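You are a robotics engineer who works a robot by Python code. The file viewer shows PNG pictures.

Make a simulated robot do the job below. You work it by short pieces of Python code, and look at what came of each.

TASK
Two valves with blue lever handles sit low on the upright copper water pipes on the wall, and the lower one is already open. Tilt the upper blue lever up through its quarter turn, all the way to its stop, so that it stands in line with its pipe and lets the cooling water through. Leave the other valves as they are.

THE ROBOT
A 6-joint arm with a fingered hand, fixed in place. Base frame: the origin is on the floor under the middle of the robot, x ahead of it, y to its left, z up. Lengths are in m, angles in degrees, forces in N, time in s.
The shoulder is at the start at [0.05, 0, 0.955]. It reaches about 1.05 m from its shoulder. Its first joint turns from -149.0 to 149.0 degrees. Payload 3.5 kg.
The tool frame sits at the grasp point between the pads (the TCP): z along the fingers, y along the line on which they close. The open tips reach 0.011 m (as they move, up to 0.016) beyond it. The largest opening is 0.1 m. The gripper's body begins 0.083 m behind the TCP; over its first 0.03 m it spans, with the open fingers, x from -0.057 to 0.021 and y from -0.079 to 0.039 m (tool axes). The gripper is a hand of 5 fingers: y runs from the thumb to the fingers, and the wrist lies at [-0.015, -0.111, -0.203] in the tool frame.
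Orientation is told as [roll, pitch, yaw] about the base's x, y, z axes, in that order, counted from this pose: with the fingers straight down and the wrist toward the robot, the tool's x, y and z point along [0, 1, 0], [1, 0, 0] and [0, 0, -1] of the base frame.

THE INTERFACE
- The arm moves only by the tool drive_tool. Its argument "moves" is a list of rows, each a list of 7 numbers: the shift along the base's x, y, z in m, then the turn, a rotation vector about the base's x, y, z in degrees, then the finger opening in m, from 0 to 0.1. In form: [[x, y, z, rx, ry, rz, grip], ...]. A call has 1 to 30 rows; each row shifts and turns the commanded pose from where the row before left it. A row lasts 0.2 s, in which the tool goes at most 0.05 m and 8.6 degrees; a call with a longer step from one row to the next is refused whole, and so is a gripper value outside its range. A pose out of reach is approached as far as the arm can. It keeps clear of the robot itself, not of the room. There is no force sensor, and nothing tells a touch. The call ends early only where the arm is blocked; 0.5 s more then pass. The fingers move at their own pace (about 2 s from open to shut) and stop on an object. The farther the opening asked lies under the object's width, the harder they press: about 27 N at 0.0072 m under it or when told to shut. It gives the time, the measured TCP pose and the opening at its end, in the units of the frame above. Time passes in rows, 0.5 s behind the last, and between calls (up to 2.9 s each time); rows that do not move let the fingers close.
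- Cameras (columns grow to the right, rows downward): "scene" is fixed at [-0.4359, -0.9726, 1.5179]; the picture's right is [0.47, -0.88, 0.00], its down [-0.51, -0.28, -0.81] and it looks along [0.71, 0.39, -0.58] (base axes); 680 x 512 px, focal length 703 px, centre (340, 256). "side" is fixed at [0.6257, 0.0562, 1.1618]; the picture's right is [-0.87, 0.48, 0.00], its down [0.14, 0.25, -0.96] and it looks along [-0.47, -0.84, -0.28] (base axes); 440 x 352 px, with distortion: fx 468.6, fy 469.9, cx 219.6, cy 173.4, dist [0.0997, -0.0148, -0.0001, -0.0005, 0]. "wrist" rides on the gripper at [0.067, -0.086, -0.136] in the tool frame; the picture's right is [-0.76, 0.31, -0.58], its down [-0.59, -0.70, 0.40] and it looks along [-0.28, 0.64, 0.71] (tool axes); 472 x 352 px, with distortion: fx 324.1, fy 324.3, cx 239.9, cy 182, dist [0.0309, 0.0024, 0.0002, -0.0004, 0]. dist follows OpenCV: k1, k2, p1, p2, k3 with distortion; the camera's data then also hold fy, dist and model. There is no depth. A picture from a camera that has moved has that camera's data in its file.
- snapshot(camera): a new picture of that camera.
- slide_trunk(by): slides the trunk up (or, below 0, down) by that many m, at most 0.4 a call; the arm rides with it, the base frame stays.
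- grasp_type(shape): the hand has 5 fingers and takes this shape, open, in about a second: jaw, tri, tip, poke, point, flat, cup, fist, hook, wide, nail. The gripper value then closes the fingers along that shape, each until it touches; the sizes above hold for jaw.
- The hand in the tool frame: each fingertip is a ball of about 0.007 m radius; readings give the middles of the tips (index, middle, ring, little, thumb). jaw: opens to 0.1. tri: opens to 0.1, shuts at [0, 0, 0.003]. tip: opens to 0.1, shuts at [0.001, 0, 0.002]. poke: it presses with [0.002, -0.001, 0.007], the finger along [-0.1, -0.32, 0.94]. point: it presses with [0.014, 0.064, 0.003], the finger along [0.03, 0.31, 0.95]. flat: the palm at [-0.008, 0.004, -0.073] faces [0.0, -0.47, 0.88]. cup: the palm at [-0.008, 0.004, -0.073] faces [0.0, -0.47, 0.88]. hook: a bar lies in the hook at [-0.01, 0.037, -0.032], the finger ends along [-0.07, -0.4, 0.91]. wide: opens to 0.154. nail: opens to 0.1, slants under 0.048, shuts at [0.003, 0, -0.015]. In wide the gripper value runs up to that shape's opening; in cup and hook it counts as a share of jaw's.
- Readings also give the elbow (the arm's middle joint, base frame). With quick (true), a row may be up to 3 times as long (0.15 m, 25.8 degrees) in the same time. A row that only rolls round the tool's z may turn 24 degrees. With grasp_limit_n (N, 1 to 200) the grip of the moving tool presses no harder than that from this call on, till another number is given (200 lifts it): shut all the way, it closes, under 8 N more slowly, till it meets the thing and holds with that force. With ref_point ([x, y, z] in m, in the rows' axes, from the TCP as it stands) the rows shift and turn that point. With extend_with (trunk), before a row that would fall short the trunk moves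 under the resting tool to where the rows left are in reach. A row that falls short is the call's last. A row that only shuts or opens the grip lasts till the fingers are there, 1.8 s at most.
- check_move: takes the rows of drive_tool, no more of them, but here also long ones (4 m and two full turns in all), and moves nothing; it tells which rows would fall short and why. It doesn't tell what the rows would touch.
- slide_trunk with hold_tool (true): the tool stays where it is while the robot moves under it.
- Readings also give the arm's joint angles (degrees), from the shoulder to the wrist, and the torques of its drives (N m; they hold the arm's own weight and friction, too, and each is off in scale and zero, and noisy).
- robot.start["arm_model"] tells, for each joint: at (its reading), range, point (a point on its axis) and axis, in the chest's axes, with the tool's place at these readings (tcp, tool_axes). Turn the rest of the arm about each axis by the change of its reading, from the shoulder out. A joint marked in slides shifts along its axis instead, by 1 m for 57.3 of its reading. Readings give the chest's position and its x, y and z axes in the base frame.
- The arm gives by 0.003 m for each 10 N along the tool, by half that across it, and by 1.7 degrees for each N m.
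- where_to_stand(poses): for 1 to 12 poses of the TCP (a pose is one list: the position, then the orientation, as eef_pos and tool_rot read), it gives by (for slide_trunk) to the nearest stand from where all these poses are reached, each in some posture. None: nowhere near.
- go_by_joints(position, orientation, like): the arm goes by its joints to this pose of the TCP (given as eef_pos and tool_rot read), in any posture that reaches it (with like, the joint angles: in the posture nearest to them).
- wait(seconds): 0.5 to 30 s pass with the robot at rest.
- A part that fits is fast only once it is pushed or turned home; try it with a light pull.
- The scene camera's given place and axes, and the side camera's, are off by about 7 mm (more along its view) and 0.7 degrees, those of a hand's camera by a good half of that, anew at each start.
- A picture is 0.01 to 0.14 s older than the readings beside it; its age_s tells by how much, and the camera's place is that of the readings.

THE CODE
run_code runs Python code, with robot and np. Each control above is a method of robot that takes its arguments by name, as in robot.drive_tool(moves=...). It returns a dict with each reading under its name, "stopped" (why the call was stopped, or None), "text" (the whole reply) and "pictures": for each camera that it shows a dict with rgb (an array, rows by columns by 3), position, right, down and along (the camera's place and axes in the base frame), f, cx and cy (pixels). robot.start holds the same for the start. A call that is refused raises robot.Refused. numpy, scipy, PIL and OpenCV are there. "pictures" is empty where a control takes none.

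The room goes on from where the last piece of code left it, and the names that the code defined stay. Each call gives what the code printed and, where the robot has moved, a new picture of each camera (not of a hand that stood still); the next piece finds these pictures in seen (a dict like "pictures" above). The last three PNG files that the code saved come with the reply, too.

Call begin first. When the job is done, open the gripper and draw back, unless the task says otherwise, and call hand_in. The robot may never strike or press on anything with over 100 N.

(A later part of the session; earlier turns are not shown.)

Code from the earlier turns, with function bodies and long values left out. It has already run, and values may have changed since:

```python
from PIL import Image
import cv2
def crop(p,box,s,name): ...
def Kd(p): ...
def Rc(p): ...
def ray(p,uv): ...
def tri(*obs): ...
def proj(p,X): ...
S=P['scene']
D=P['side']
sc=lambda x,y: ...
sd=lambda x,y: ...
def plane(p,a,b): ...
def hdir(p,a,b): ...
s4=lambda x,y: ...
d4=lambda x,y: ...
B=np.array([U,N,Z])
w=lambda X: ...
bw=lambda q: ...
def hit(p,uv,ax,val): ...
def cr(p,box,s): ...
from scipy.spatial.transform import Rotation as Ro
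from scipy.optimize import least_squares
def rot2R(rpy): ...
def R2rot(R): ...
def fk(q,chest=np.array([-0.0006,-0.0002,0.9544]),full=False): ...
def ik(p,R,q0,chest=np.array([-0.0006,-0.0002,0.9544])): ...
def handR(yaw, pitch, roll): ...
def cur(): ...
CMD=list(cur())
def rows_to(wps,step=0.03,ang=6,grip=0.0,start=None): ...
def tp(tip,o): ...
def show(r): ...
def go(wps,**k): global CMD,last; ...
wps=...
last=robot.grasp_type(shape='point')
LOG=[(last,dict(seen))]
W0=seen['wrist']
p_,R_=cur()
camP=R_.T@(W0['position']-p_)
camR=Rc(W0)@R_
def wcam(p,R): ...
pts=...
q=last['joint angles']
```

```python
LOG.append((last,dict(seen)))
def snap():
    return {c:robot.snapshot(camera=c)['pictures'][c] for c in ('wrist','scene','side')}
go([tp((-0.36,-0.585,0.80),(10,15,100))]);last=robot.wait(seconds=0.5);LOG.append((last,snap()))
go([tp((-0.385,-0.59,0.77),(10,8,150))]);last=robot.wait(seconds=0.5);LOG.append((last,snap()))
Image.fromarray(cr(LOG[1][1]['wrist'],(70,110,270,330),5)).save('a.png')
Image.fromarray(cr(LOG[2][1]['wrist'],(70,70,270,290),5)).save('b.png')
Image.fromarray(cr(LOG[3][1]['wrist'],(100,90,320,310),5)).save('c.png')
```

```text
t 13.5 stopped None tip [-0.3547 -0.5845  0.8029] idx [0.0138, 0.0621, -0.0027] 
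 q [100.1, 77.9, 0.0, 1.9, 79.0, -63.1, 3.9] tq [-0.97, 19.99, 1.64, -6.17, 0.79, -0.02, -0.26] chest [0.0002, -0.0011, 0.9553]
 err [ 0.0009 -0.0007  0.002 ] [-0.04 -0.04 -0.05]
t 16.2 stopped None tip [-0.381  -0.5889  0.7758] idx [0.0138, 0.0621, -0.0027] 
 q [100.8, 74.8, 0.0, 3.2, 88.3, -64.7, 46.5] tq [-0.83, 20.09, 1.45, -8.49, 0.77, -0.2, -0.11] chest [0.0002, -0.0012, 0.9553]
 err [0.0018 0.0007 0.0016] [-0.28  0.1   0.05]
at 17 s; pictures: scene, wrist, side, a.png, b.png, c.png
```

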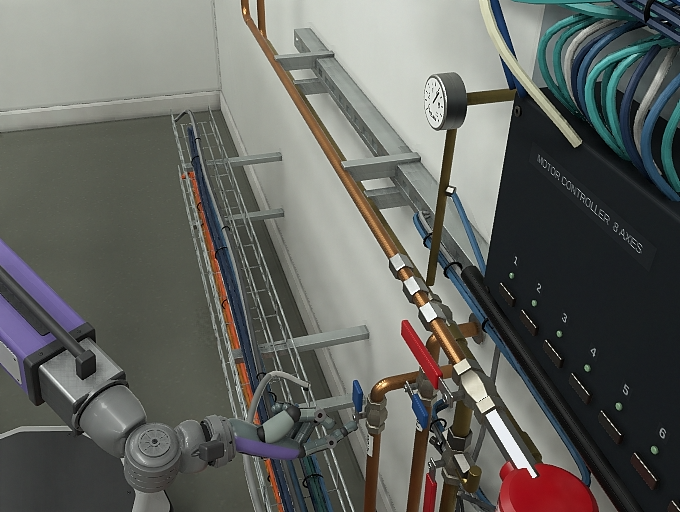

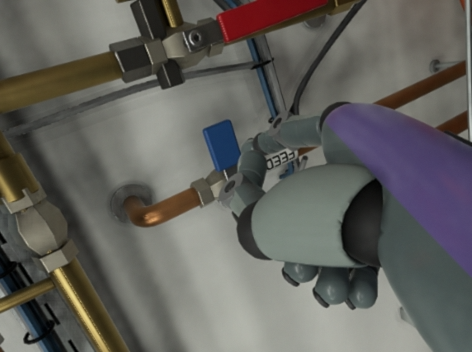

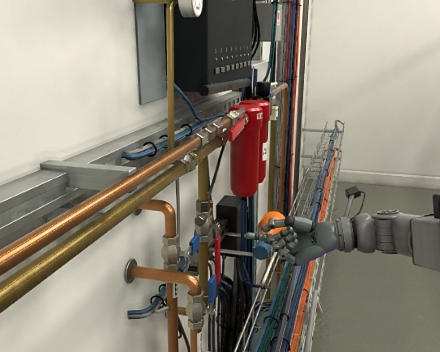

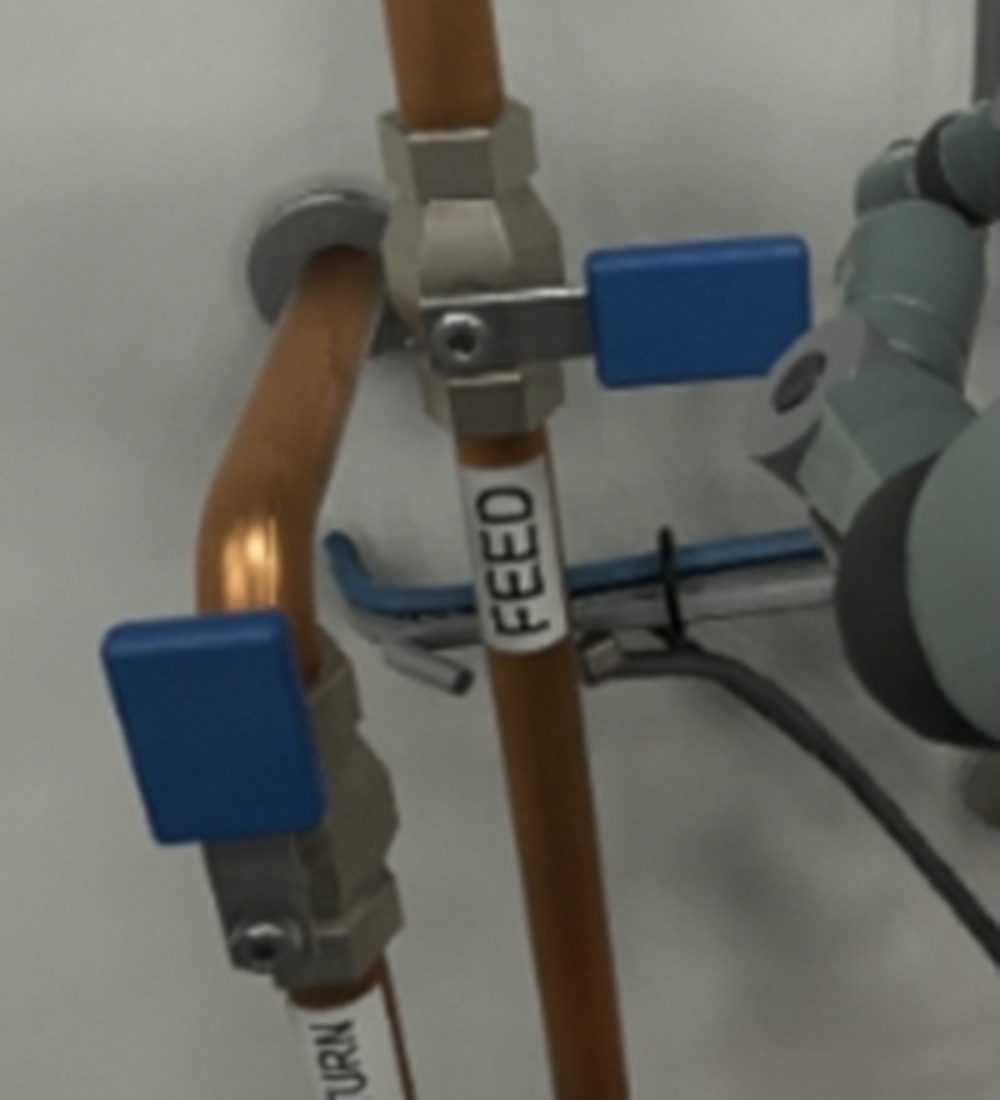

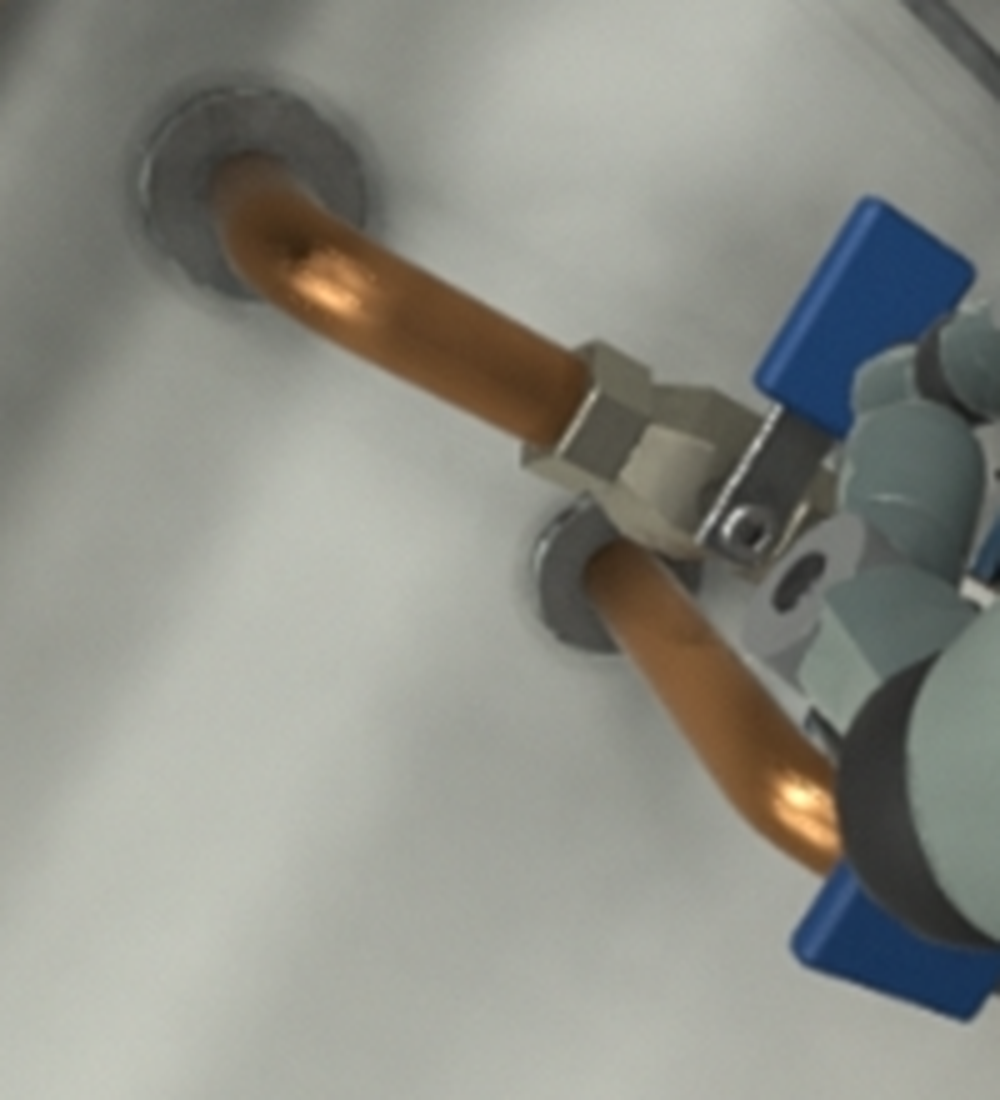

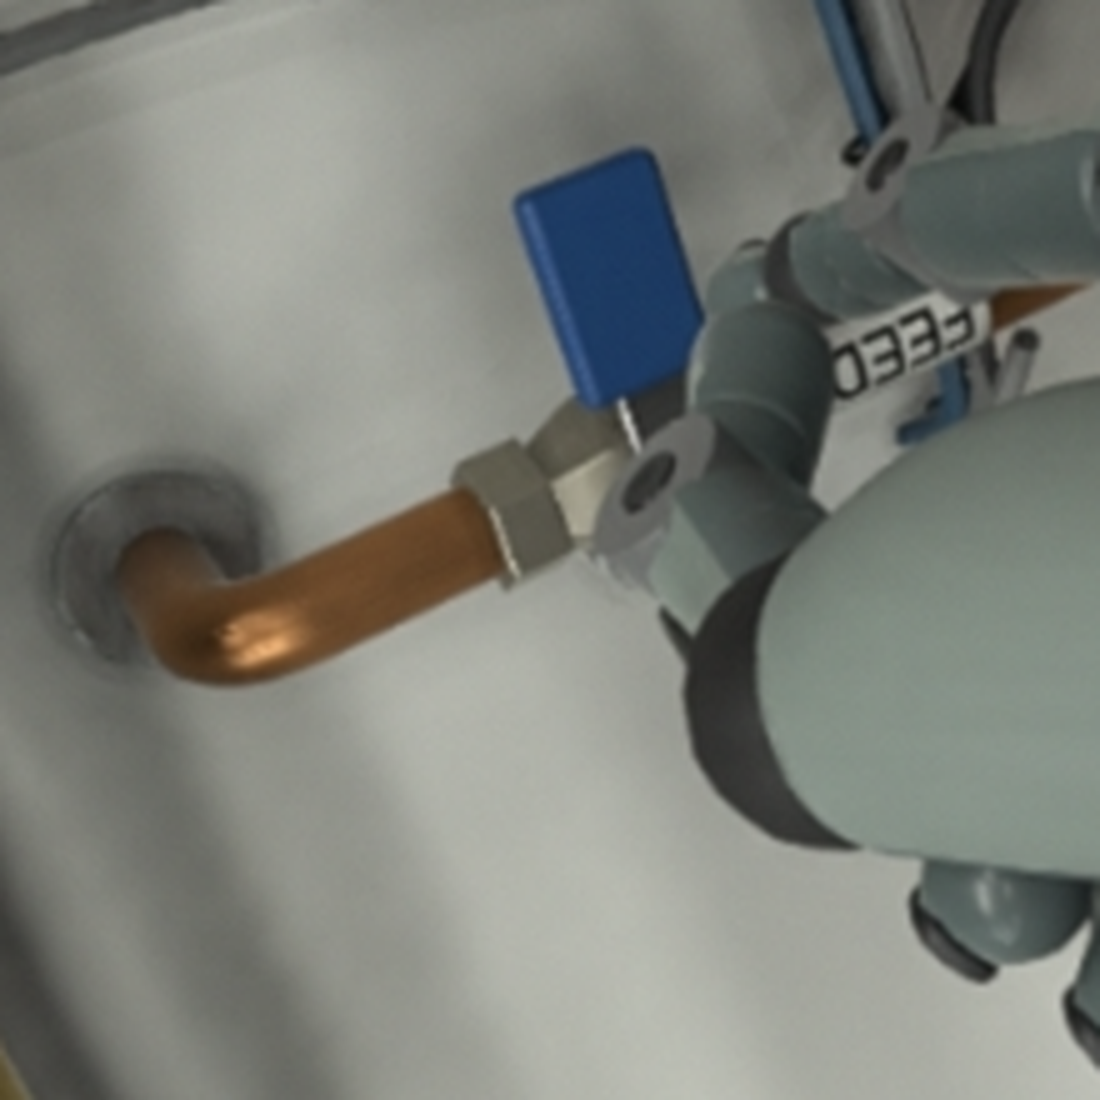

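```python
def tipw(r,i=0): return np.array(r['eef_pos'])+rot2R(r['tool_rot'])@np.array(r['fingertips'][i])
tiles=[];ORG={}
for cam in ('scene','side'):
    row=[]
    for k,(r,ps) in enumerate(LOG):
        c=proj(ps[cam],tipw(r))[0];x0,y0=int(c[0])-18,int(c[1])-18;ORG[cam,k]=(x0,y0)
        t=cr(ps[cam],(x0,y0,x0+36,y0+36),8).copy()
        cv2.circle(t,(int((c[0]-x0+.5)*8),int((c[1]-y0+.5)*8)),3,(255,255,0),-1);row.append(t)
    tiles.append(np.hstack(row))
Image.fromarray(np.vstack(tiles)).save('a.png')
Image.fromarray(cr(LOG[0][1]['wrist'],(150,200,350,352),5)).save('b.png')
Image.fromarray(np.hstack([cr(S,(395,370,440,435),12),cr(D,(160,220,205,285),12)])).save('c.png')
```

```text
at 17 s; pictures: a.png, b.png, c.png
```

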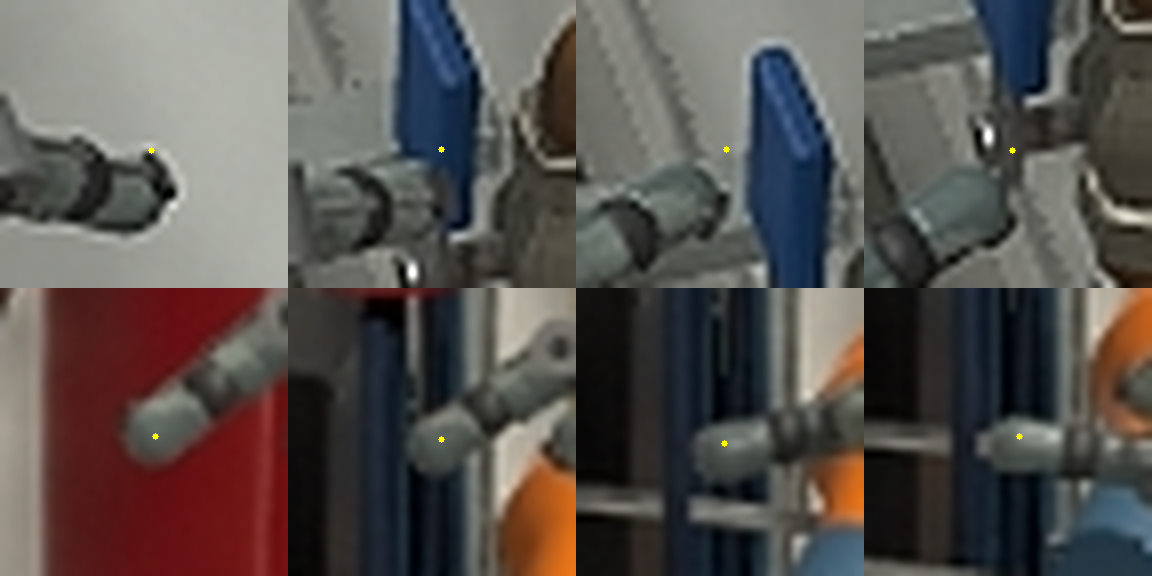

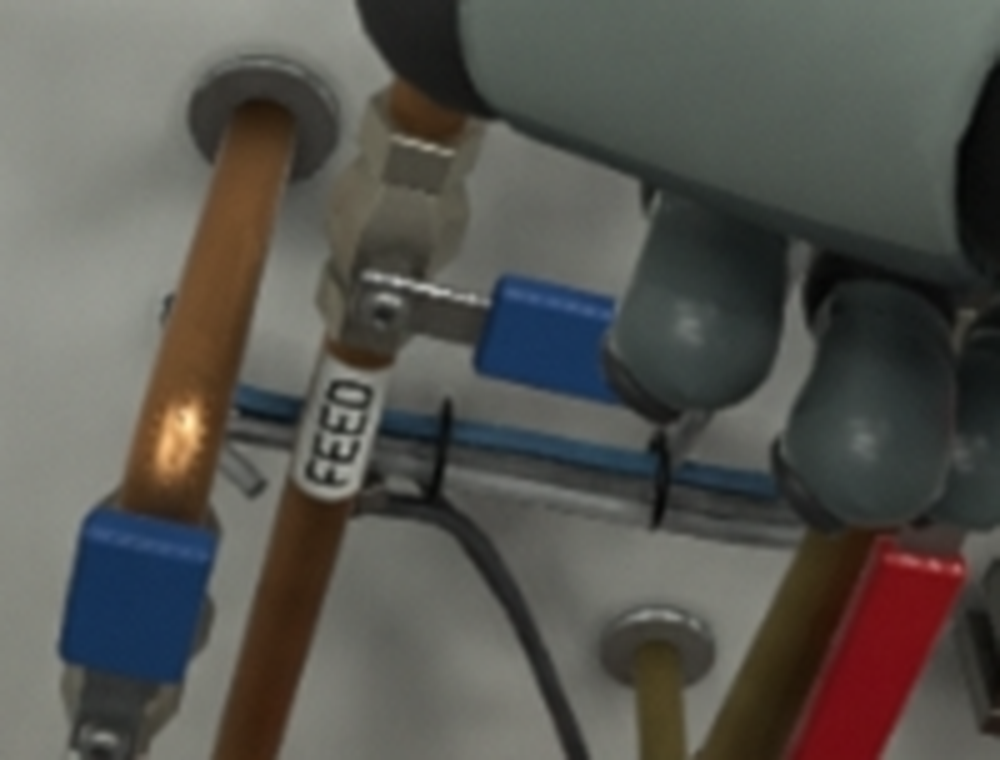

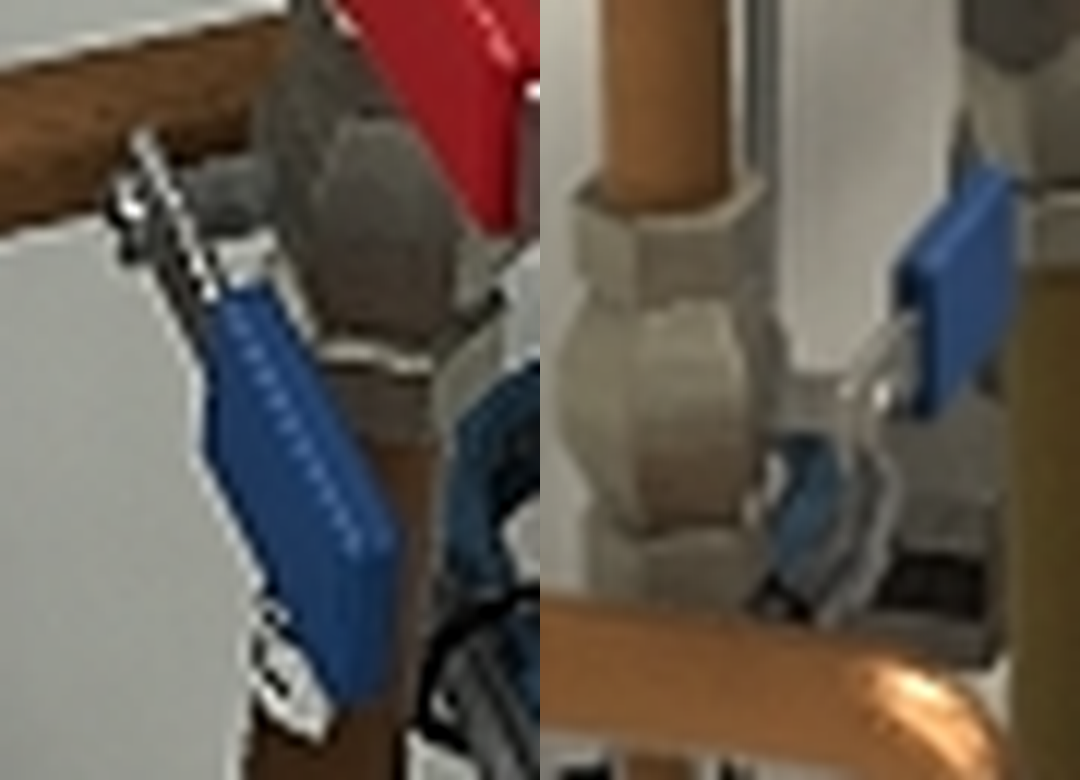

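```python
def px(o,s): return lambda x,y:(o[0]+x/s-.5,o[1]+y/s-.5)
v0,v1,v2,v3=px((150,200),5),px((70,110),5),px((70,70),5),px((100,90),5)
s12=px((395,370),12);d12=px((160-45,220),12)
Wv=[l[1]['wrist'] for l in LOG]
obs=[('piv','w',Wv[0],v0(383,314)),('piv','w',Wv[1],v1(460,340)),('piv','w',Wv[2],v2(747,532)),('piv','s',S,s12(125,215)),('piv','d',D,d12(885,400)),
('bt','w',Wv[0],v0(497,292)),('bt','w',Wv[1],v1(589,264)),('bt','w',Wv[2],v2(765,392)),('bt','w',Wv[3],v3(602,408)),('bt','s',S,s12(218,305)),('bt','d',D,d12(928,270)),
('bb','w',Wv[0],v0(475,371)),('bb','w',Wv[1],v1(603,388)),('bb','s',S,s12(205,450)),('bb','d',D,d12(932,420)),
('tt','w',Wv[1],v1(807,246)),('tt','w',Wv[2],v2(880,200)),('tt','w',Wv[3],v3(525,198)),('tt','s',S,s12(355,560)),('tt','d',D,d12(1015,175)),
('tb','w',Wv[2],v2(977,272)),('tb','w',Wv[3],v3(650,146)),('tb','s',S,s12(340,708)),
('lp','w',Wv[0],v0(100,747)),('lp','w',Wv[1],v1(262,945)),('lp','s',S,sc(172,634)),('lp','d',D,sd(512,757)),
('lTL','w',Wv[0],v0(80,535)),('lTL','w',Wv[1],v1(103,650)),('lTL','w',Wv[2],v2(800,962)),('lTL','s',S,sc(166,457)),
('lTR','w',Wv[0],v0(213,552)),('lTR','w',Wv[1],v1(288,632)),('lTR','s',S,sc(195,520)),
('fl','w',Wv[2],v2(252,192)),('fl','w',Wv[3],v3(158,568)),('fl','w',Wv[1],(156.5,61.5)),
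('rp','w',Wv[3],(195,38)),('rp','s',S,sc(549,873)),('rp','d',D,sd(545,325))]
tipobs=[('s',S,0,(130,192)),('s',S,1,(415-288,190)),('s',S,2,(688-576,200)),('s',S,3,(976-864,205)),('d',D,0,(156,433-288)),('d',D,1,(440-288,445-288)),('d',D,2,(724-576,452-288)),('d',D,3,(1016-864,446-288))]
names=sorted({o[0] for o in obs})
def adj(p,d):
    c=dict(p);M=Rc(p);c['position']=np.array(p['position'])+M.T@d[:3];M=Ro.from_rotvec(d[3:]).as_matrix()@M
    c.update(right=M[0],down=M[1],along=M[2]);return c
X0=np.array([tri(*[(o[2],o[3]) for o in obs if o[0]==n])[0] for n in names])
def res(x):
    d=dict(w=x[:6],s=x[6:12],d=x[12:18]);X=x[18:].reshape(-1,3);e=[]
    for n,c,p,uv in obs: e+=list((proj(adj(p,d[c]),X[names.index(n)])[0]-uv)/0.7)
    for c,p,k,uv in tipobs: e+=list((proj(adj(p,d[c]),tipw(LOG[k][0]))[0]-px(ORG['scene' if c=='s' else 'side',k],8)(*uv))/0.7)
    for c,sg in (('w',.55),('s',1),('d',1)): e+=list(d[c][:3]/(.006*sg))+list(d[c][3:]/(np.radians(.6)*sg))
    return np.array(e)
so=least_squares(res,np.r_[np.zeros(18),X0.ravel()],x_scale=.01)
DC=dict(wrist=so.x[:6],scene=so.x[6:12],side=so.x[12:18]);print(DC,np.sqrt(np.mean(so.fun**2)),np.abs(so.fun).max())
PT={n:w(X) for n,X in zip(names,so.x[18:].reshape(-1,3))}
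for n in names: print(n,PT[n])
```

```text
{'wrist': array([ 0.00054253,  0.00016922, -0.0004863 , -0.00022054, -0.00586266,
       -0.00493935]), 'scene': array([-0.00640069, -0.00216074, -0.00089187, -0.00566243, -0.01077091,
        0.01137363]), 'side': array([ 0.00029885,  0.00141845,  0.00766211, -0.00152823, -0.00035618,
        0.01270062])} 0.6636952630382739 1.6488674037773472
bb [-0.3414 -0.6936  0.7373]
bt [-0.3408 -0.6935  0.7644]
fl [-0.3143 -0.7988  0.8465]
lTL [-0.2593 -0.6285  0.7309]
lTR [-0.288  -0.6297  0.7302]
lp [-0.2725 -0.6283  0.6622]
piv [-0.3147 -0.6918  0.752 ]
rp [-0.4571 -0.6715  0.7558]
tb [-0.3837 -0.6942  0.7376]
tt [-0.384  -0.6934  0.765 ]
at 17 s; pictures: none, as the robot has not moved
```

```python
TIP=np.array([0.0138,0.0621,-0.0027])
PV=np.array([-0.3147,0.7515])
def arc(th,r=0.055,off=0.021,n=-0.703):
    t=np.radians(th);q=PV+r*np.array([-np.cos(t),np.sin(t)])-off*np.array([np.sin(t),np.cos(t)])
    return (q[0],n,q[1]),(10,8-3*th/90,162-67*th/90)
g=np.array([[x,y,z] for x in np.linspace(-.058,.027,8) for y in np.linspace(-.053,.069,10) for z in np.linspace(-.127,-.008,10)])
def dbox(X,lo,hi): return np.linalg.norm(np.maximum(0,np.maximum(np.array(lo)-X,X-np.array(hi))),axis=1).min().round(3)
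q=last['joint angles']
for th in (-8,0,15,30,45,60,75,90):
    p,R=tp(*arc(th));X=(p+g@R.T)@B.T;q,c=ik(p,R,q)
    print(th,np.round(arc(th)[0],4),q,'lowlever',dbox(X,(-.289,-.638,.65),(-.258,-.627,.732)),'lowpipe',dbox(X,(-.291,-.8,.6),(-.255,-.645,.727)),'red',dbox(X,(-.472,-.72,.6),(-.443,-.668,.77)),'thumb',w(p+R@np.array(last['fingertips'][4])))
go([tp((-0.372,-0.62,0.74),(10,8,162)),tp((-0.371,-0.675,0.721),(10,8,162))],step=0.015,ang=4)
def views(ps=None,name='a.png'):
    ps=ps or snap()
    Image.fromarray(np.hstack([cr(ps['scene'],(365,345,465,465),5),cr(ps['side'],(150,200,250,320),5),cr(ps['wrist'],(140,70,340,310),2.5)])).save(name);return ps
ps=views()
```

```text
-8 [-0.3662 -0.703   0.723 ] [ 90.6  72.6   0.    7.4  92.1 -54.7  62.4] lowlever 0.014 lowpipe 0.006 red 0.048 thumb [-0.3733 -0.6694  0.7414]
0 [-0.3697 -0.703   0.7305] [ 90.8  72.9   0.    7.4  92.1 -55.   56.7] lowlever 0.017 lowpipe 0.011 red 0.04 thumb [-0.3754 -0.669   0.7487]
15 [-0.3733 -0.703   0.7455] [ 91.1  73.5   0.    7.4  92.2 -55.4  45.9] lowlever 0.021 lowpipe 0.016 red 0.029 thumb [-0.3764 -0.6684  0.7631]
30 [-0.3728 -0.703   0.7608] [ 91.2  74.    0.    7.2  92.4 -55.6  35.1] lowlever 0.023 lowpipe 0.02 red 0.024 thumb [-0.3736 -0.6677  0.7773]
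45 [-0.3684 -0.703   0.7755] [ 91.   74.5   0.    7.   92.7 -55.6  24.2] lowlever 0.023 lowpipe 0.022 red 0.022 thumb [-0.3671 -0.6671  0.7905]
60 [-0.3604 -0.703   0.7886] [ 90.7  74.9   0.    6.7  93.1 -55.4  13.1] lowlever 0.021 lowpipe 0.022 red 0.027 thumb [-0.3571 -0.6664  0.8016]
75 [-0.3492 -0.703   0.7992] [ 90.2  75.    0.    6.4  93.8 -55.    1.7] lowlever 0.018 lowpipe 0.02 red 0.038 thumb [-0.3444 -0.6658  0.8099]
90 [-0.3357 -0.703   0.8065] [ 89.5  74.9   0.    6.1  94.6 -54.5 -10. ] lowlever 0.012 lowpipe 0.016 red 0.046 thumb [-0.3298 -0.6653  0.8146]
t 18.8 stopped None tip [-0.3671 -0.6737  0.7214] idx [0.0138, 0.0621, -0.0027] 
 q [92.8, 71.4, 0.0, 6.3, 92.9, -56.9, 54.7] tq [-0.76, 22.44, 1.25, -9.0, 0.66, -0.18, -0.13] chest [0.0003, -0.0013, 0.9553]
 err [0.004  0.0014 0.0003] [-0.14 -0.19 -0.23]
at 19 s; pictures: scene, wrist, side, a.png
```

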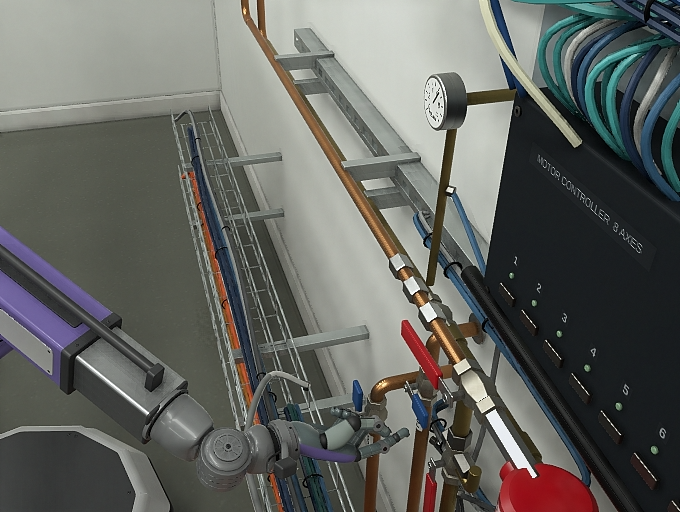

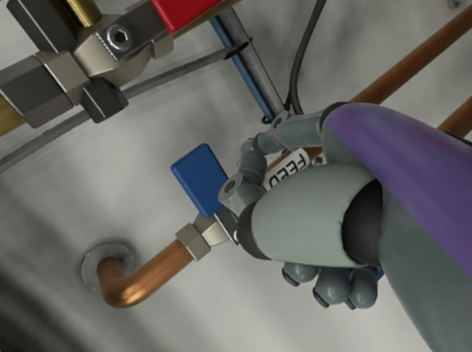

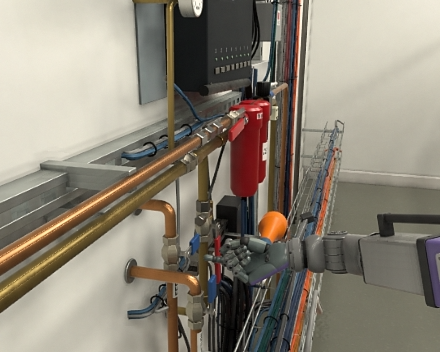

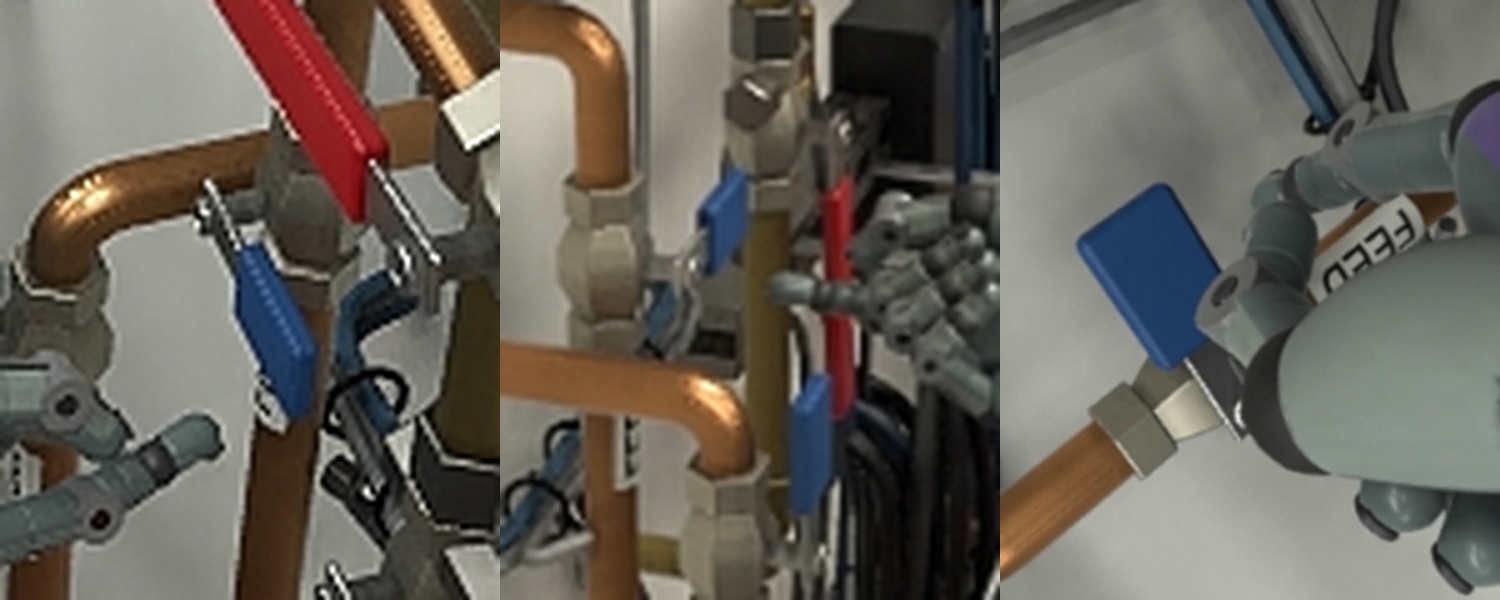

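```python
go([tp((-0.373,-0.703,0.723),(10,8,162))],step=0.006)
last=robot.wait(seconds=0.5);show(last)
ps=views()
```

```text
t 20.2 stopped None tip [-0.3711 -0.7028  0.7249] idx [0.0138, 0.0621, -0.0027] 
 q [90.9, 72.2, 0.0, 7.5, 92.9, -55.0, 55.6] tq [-0.65, 22.88, 1.97, -8.45, 0.58, -0.24, -0.16] chest [0.0004, -0.0014, 0.9553]
 err [0.0021 0.0003 0.0018] [-0.17 -0.14 -0.25]
t 20.7 stopped None tip [-0.3712 -0.7026  0.725 ] idx [0.0138, 0.0621, -0.0027] 
 q [90.9, 72.2, 0.0, 7.5, 92.9, -55.0, 55.6] tq [-0.64, 22.77, 1.46, -8.7, 0.7, -0.2, -0.22] chest [0.0004, -0.0014, 0.9553]
 err [0.0019 0.0004 0.0019] [-0.17 -0.14 -0.25]
at 21 s; pictures: scene, wrist, side, a.png
```

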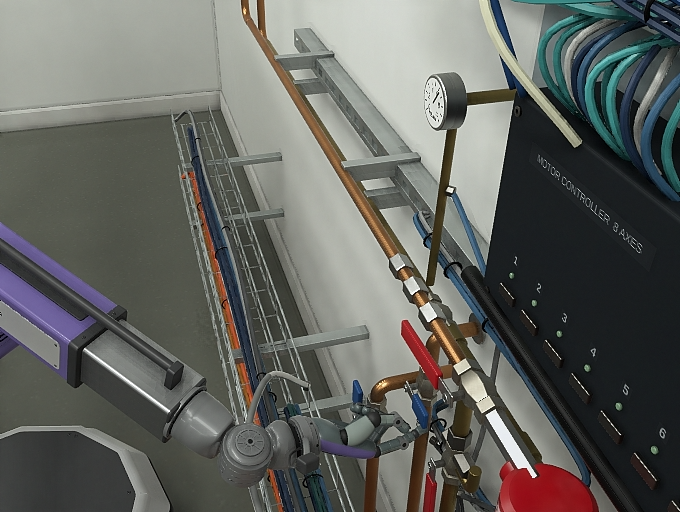

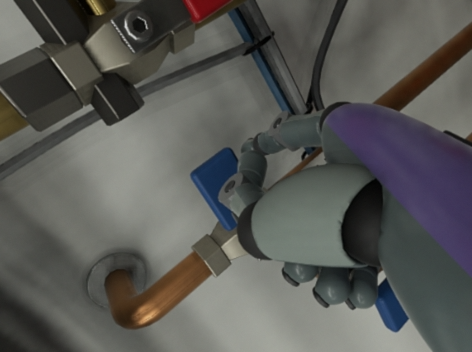

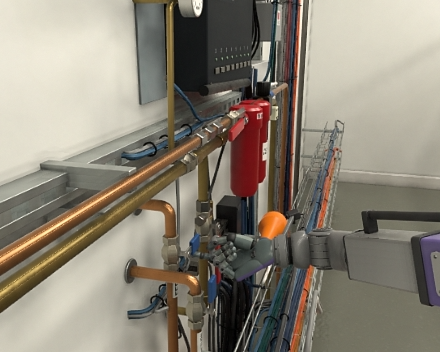

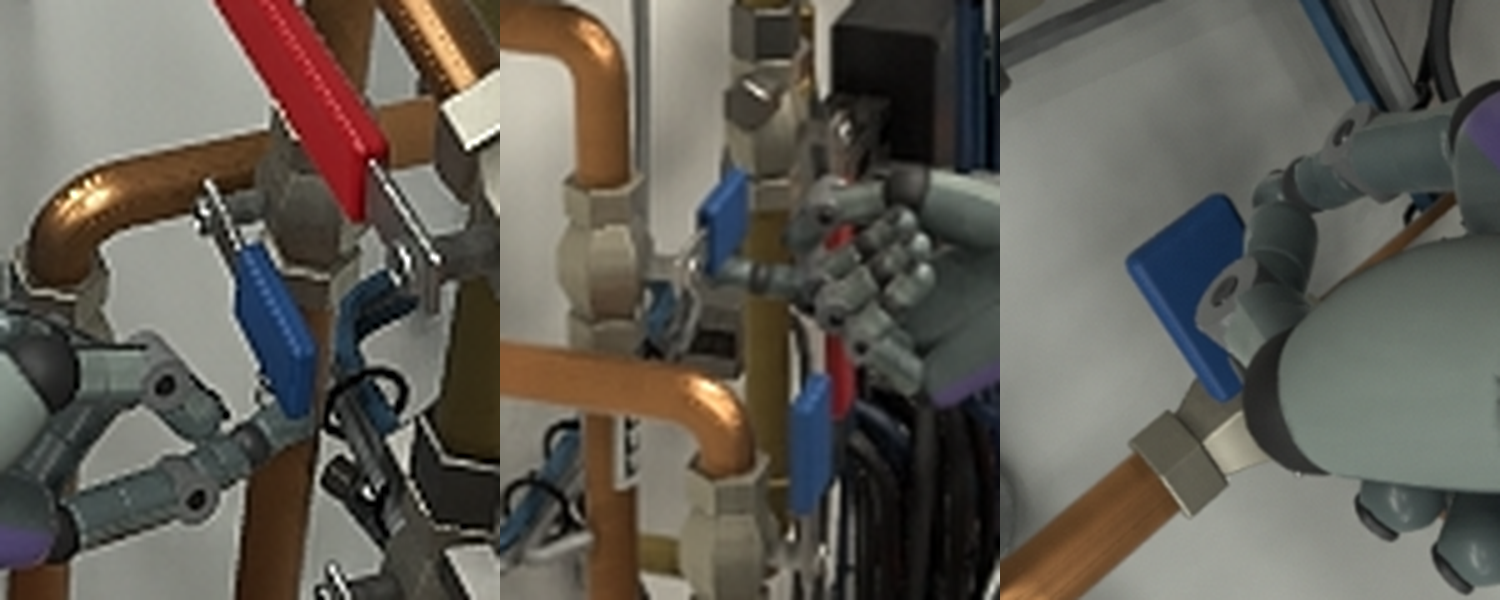

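```python
OFF=np.array([-0.002,-0.001,-0.0015])
def aw(th,**k):
    t,o=arc(th,**k);return tp(np.array(t)+OFF,o)
go([aw(t) for t in np.arange(-4,21,3)],step=0.005)
ps=views()
```

```text
t 22.9 stopped None tip [-0.3766 -0.7024  0.742 ] idx [0.0133, 0.0683, -0.0063] 
 q [91.1, 73.7, 0.0, 7.2, 91.7, -55.4, 43.1] tq [-0.94, 31.04, 1.41, -9.74, 1.76, -0.45, -0.57] chest [-0.0001, -0.001, 0.9555]
 err [ 0.0021  0.0018 -0.0002] [ 0.6   0.05 -0.1 ]
at 23 s; pictures: scene, wrist, side, a.png
```

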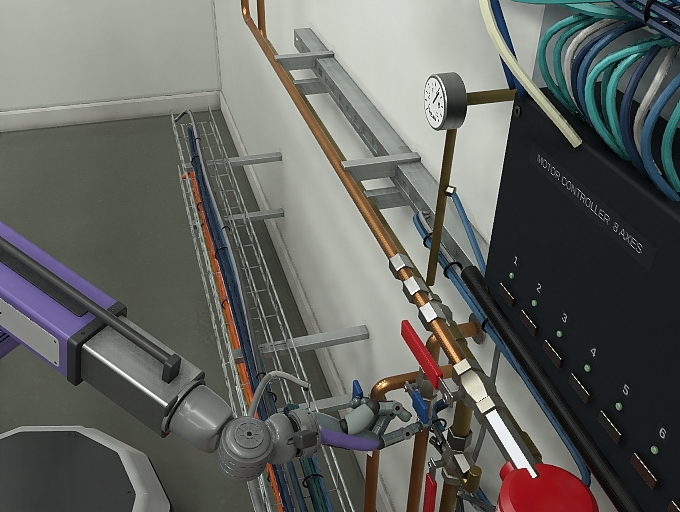

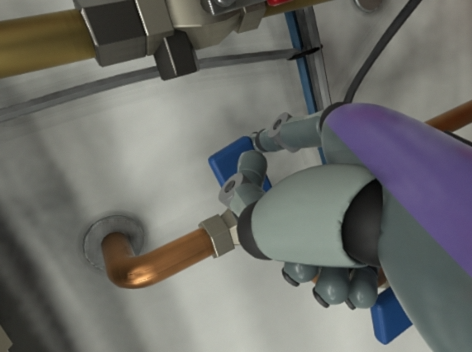

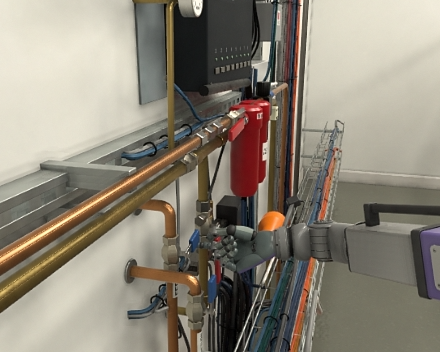

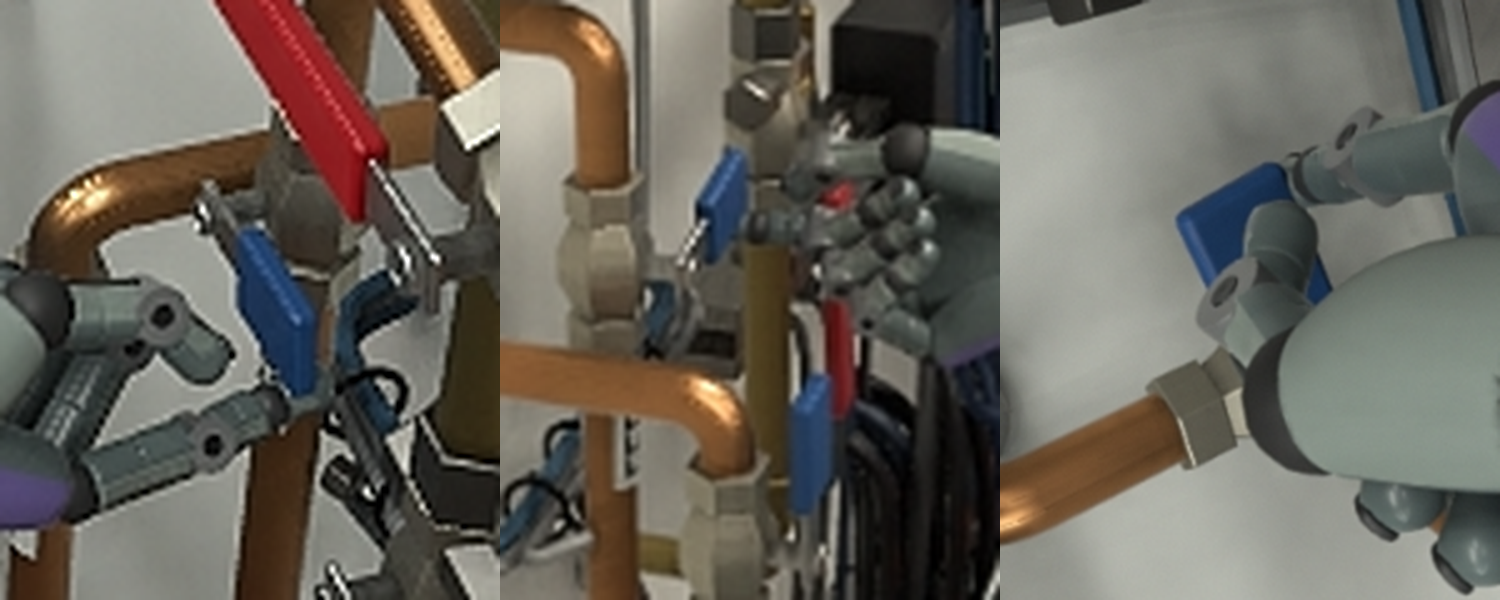

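```python
go([aw(t,r=np.interp(t,[20,35],[0.055,0.053]),n=np.interp(t,[20,35],[-0.703,-0.704])) for t in np.arange(22.5,55.1,2.5)],step=0.005)
ps=views()
```

```text
t 26.8 stopped None tip [-0.3685 -0.7059  0.7813] idx [0.0142, 0.0641, -0.0033] 
 q [90.7, 74.6, 0.0, 6.8, 93.4, -54.7, 16.7] tq [-3.53, 25.67, 1.51, -17.0, 1.01, -1.92, -0.53] chest [-0.0004, -0.0014, 0.9556]
 err [-0.002  -0.0005  0.0009] [ 0.2  -0.2  -0.71]
at 27 s; pictures: scene, wrist, side, a.png
```

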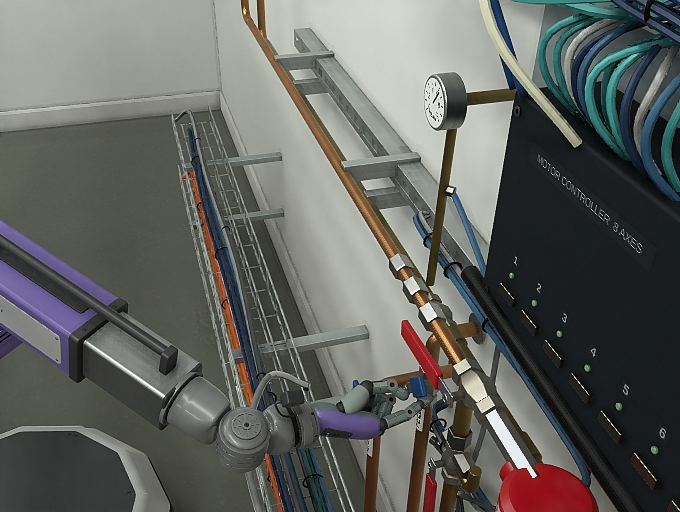

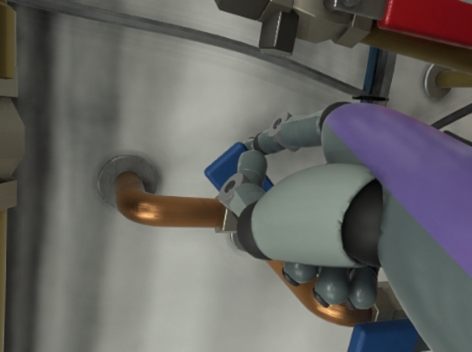

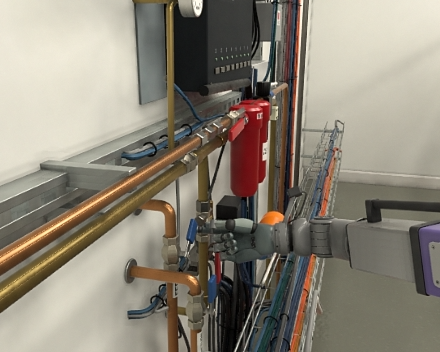

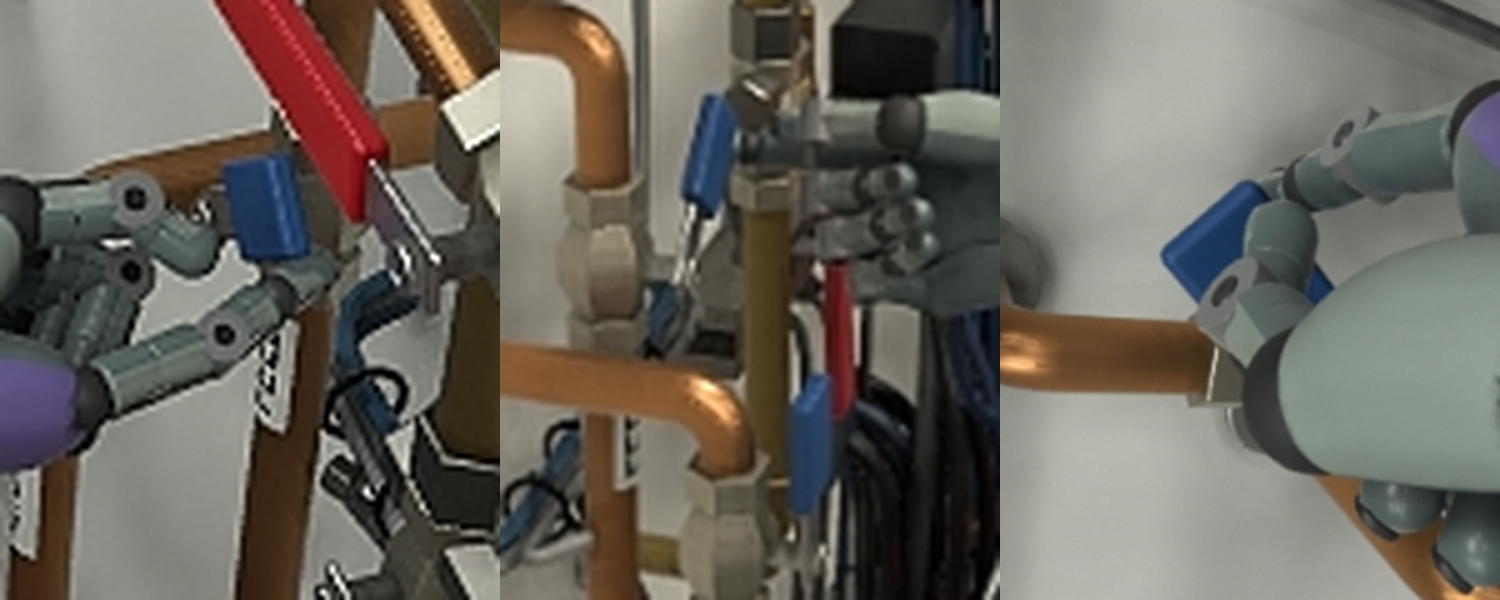

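```python
def aw2(th,r=0.053,n=-0.703):
    t,o=arc(th,r=r,n=n);o=(10,np.interp(th,[55,90],[6.2,8]),np.interp(th,[55,90],[121,102]));return tp(np.array(t)+OFF,o)
go([aw2(t) for t in np.arange(57.5,90.1,2.5)],step=0.005)
ps=views()
def levpts(th):
    t=np.radians(th);d=np.array([-np.cos(t),np.sin(t)]);e=np.array([np.sin(t),np.cos(t)])
    out=[]
    for r_,s_ in ((.026,.0137),(.0692,.0137),(.0692,-.0137),(.026,-.0137)):
        q=PV+r_*d+s_*e;out.append(bw([q[0],-0.6936,q[1]]))
    return np.array(out)
def overlay(ps,ths,name='b.png'):
    tl=[]
    for c,half,s in (('wrist',70,4),('scene',35,8)):
        p=adj(ps[c],DC[c]);ctr=proj(p,bw([PV[0],-0.6936,PV[1]+.04]))[0];x0,y0=int(ctr[0])-half,int(ctr[1])-half
        t=cr(ps[c],(x0,y0,x0+2*half,y0+2*half),s).copy()
        for th,col in zip(ths,[(255,255,0),(255,0,255),(0,255,0)]):
            uv=(proj(p,levpts(th))-[x0,y0]+.5)*s;cv2.polylines(t,[uv.round().astype(np.int32)],True,col,1)
        tl.append(t)
    Image.fromarray(np.hstack(tl)).save(name)
overlay(ps,[90,80])
```

```text
t 30.0 stopped None tip [-0.3397 -0.7041  0.8052] idx [0.0137, 0.0626, -0.003] 
 q [89.3, 76.4, 0.0, 5.7, 90.3, -53.1, 0.9] tq [-3.58, 20.79, 1.74, -17.18, 0.48, -1.87, -0.51] chest [-0.0004, -0.0012, 0.9556]
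 err [-0.001  -0.0004  0.0023] [-0.07 -0.14 -0.58]
at 30 s; pictures: scene, wrist, side, a.png, b.png
```

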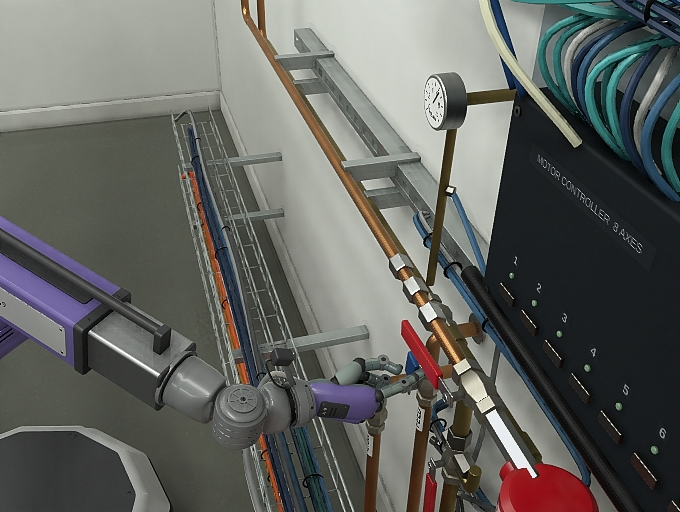

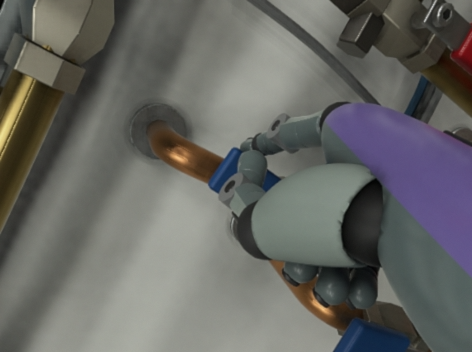

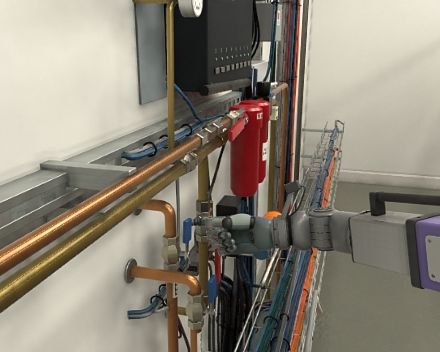

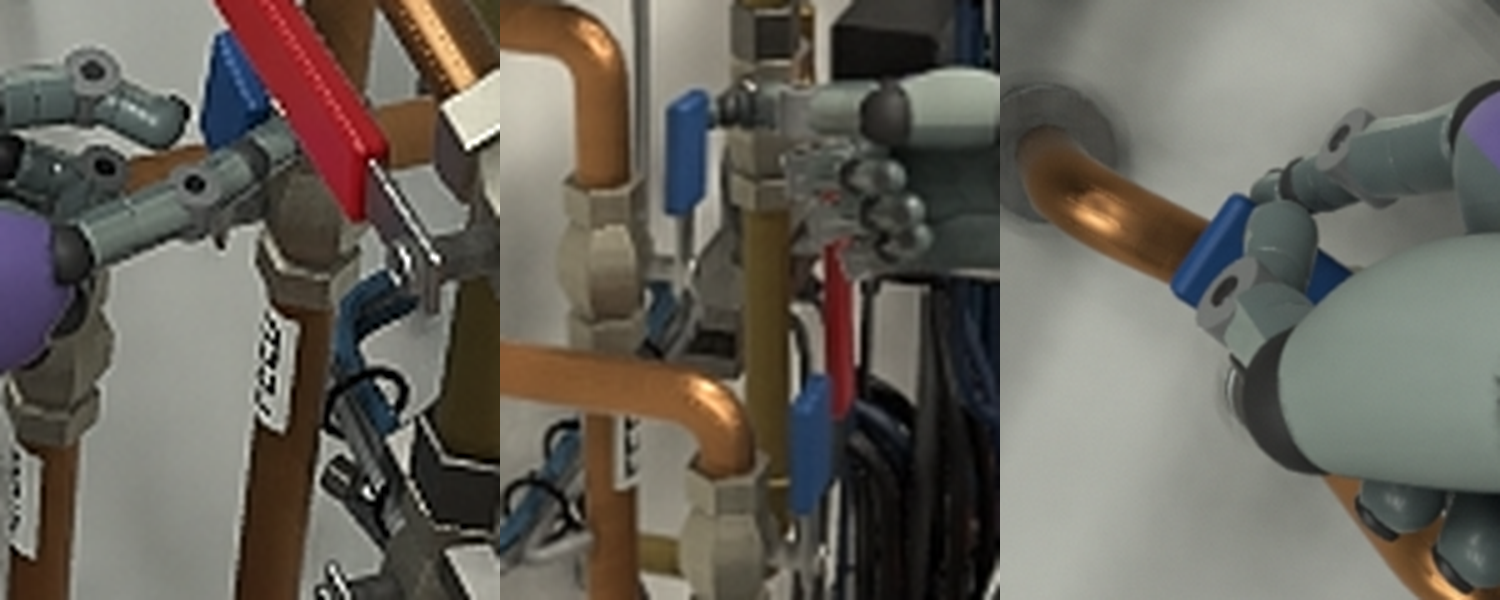

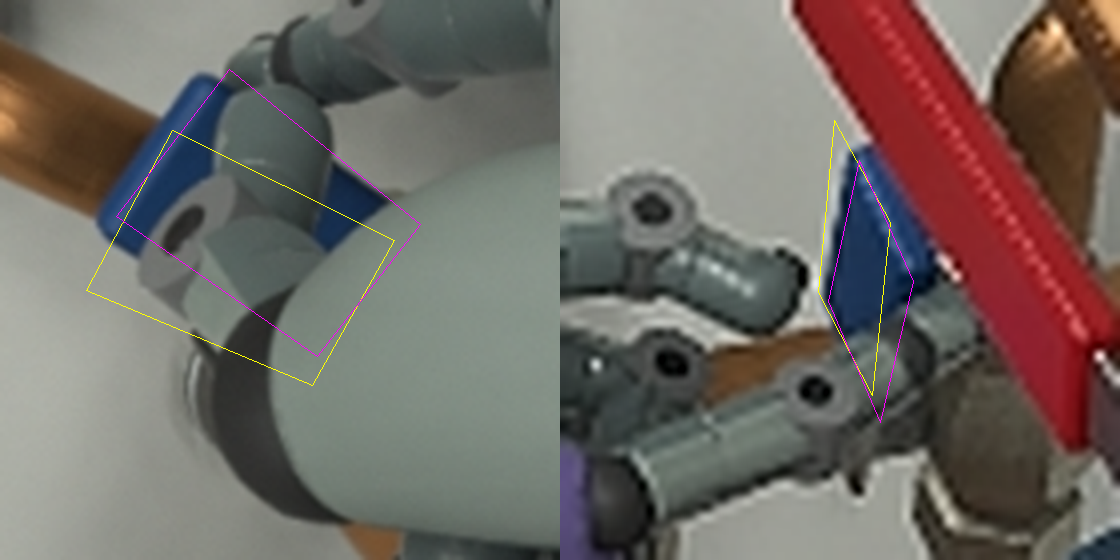

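```python
for k in range(6):
    go([(CMD[0]+bw([0.0025,0,0.0003]),CMD[1])])
    tq=last['joint torques']
    if tq[5]<-3.6: print('stop felt');break
ps=views();overlay(ps,[90,85])
```

```text
t 30.4 stopped None tip [-0.3374 -0.7038  0.8081] idx [0.0147, 0.0617, -0.003] 
 q [89.2, 76.4, 0.0, 5.6, 90.6, -53.0, 0.7] tq [-4.07, 19.64, 1.11, -16.47, 0.37, -1.92, -0.59] chest [-0.0005, -0.0012, 0.9556]
 err [-0.0016 -0.0006  0.0037] [-0.07 -0.24 -0.61]
t 31.0 stopped None tip [-0.3348 -0.7028  0.8098] idx [0.0145, 0.0614, -0.0039] 
 q [89.0, 76.4, 0.0, 5.5, 90.6, -52.9, 0.7] tq [-3.79, 20.15, 1.09, -16.43, 0.24, -1.81, -0.54] chest [-0.0004, -0.0012, 0.9556]
 err [-0.0012 -0.0004  0.0052] [-0.17 -0.24 -0.51]
t 31.4 stopped None tip [-0.332  -0.7037  0.8083] idx [0.014, 0.062, -0.0033] 
 q [88.9, 76.4, 0.0, 5.4, 90.7, -52.7, 0.6] tq [-4.12, 18.09, 1.27, -17.29, 0.27, -1.88, -0.6] chest [-0.0005, -0.0011, 0.9556]
 err [-0.001  -0.0006  0.0039] [-0.27 -0.24 -0.51]
t 31.9 stopped None tip [-0.3317 -0.7037  0.8083] idx [0.014, 0.062, -0.0033] 
 q [88.7, 76.4, 0.0, 5.4, 90.8, -52.5, 0.6] tq [-4.57, 18.82, 1.65, -17.09, 0.14, -2.11, -0.56] chest [-0.0006, -0.0012, 0.9556]
 err [-0.0032 -0.0004  0.0035] [-0.37 -0.25 -0.41]
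t 32.6 stopped None tip [-0.3328 -0.7053  0.8072] idx [0.0136, 0.065, -0.0037] 
 q [88.6, 76.4, 0.0, 5.2, 90.9, -52.2, 0.6] tq [-5.54, 19.63, 1.54, -18.99, 0.07, -2.35, -0.63] chest [-0.0002, -0.002, 0.955]
 err [-0.0045 -0.0006  0.0034] [-0.17 -0.24 -0.71]
t 33.3 stopped None tip [-0.3325 -0.7042  0.8079] idx [0.0143, 0.066, -0.0047] 
 q [88.4, 76.3, 0.0, 5.1, 91.1, -51.8, 0.3] tq [-6.33, 17.06, 1.23, -20.81, -0.07, -2.65, -0.72] chest [-0.0003, -0.002, 0.955]
 err [-0.005   0.0004  0.0033] [-0.27 -0.24 -0.91]
at 33 s; pictures: scene, wrist, side, a.png, b.png
```

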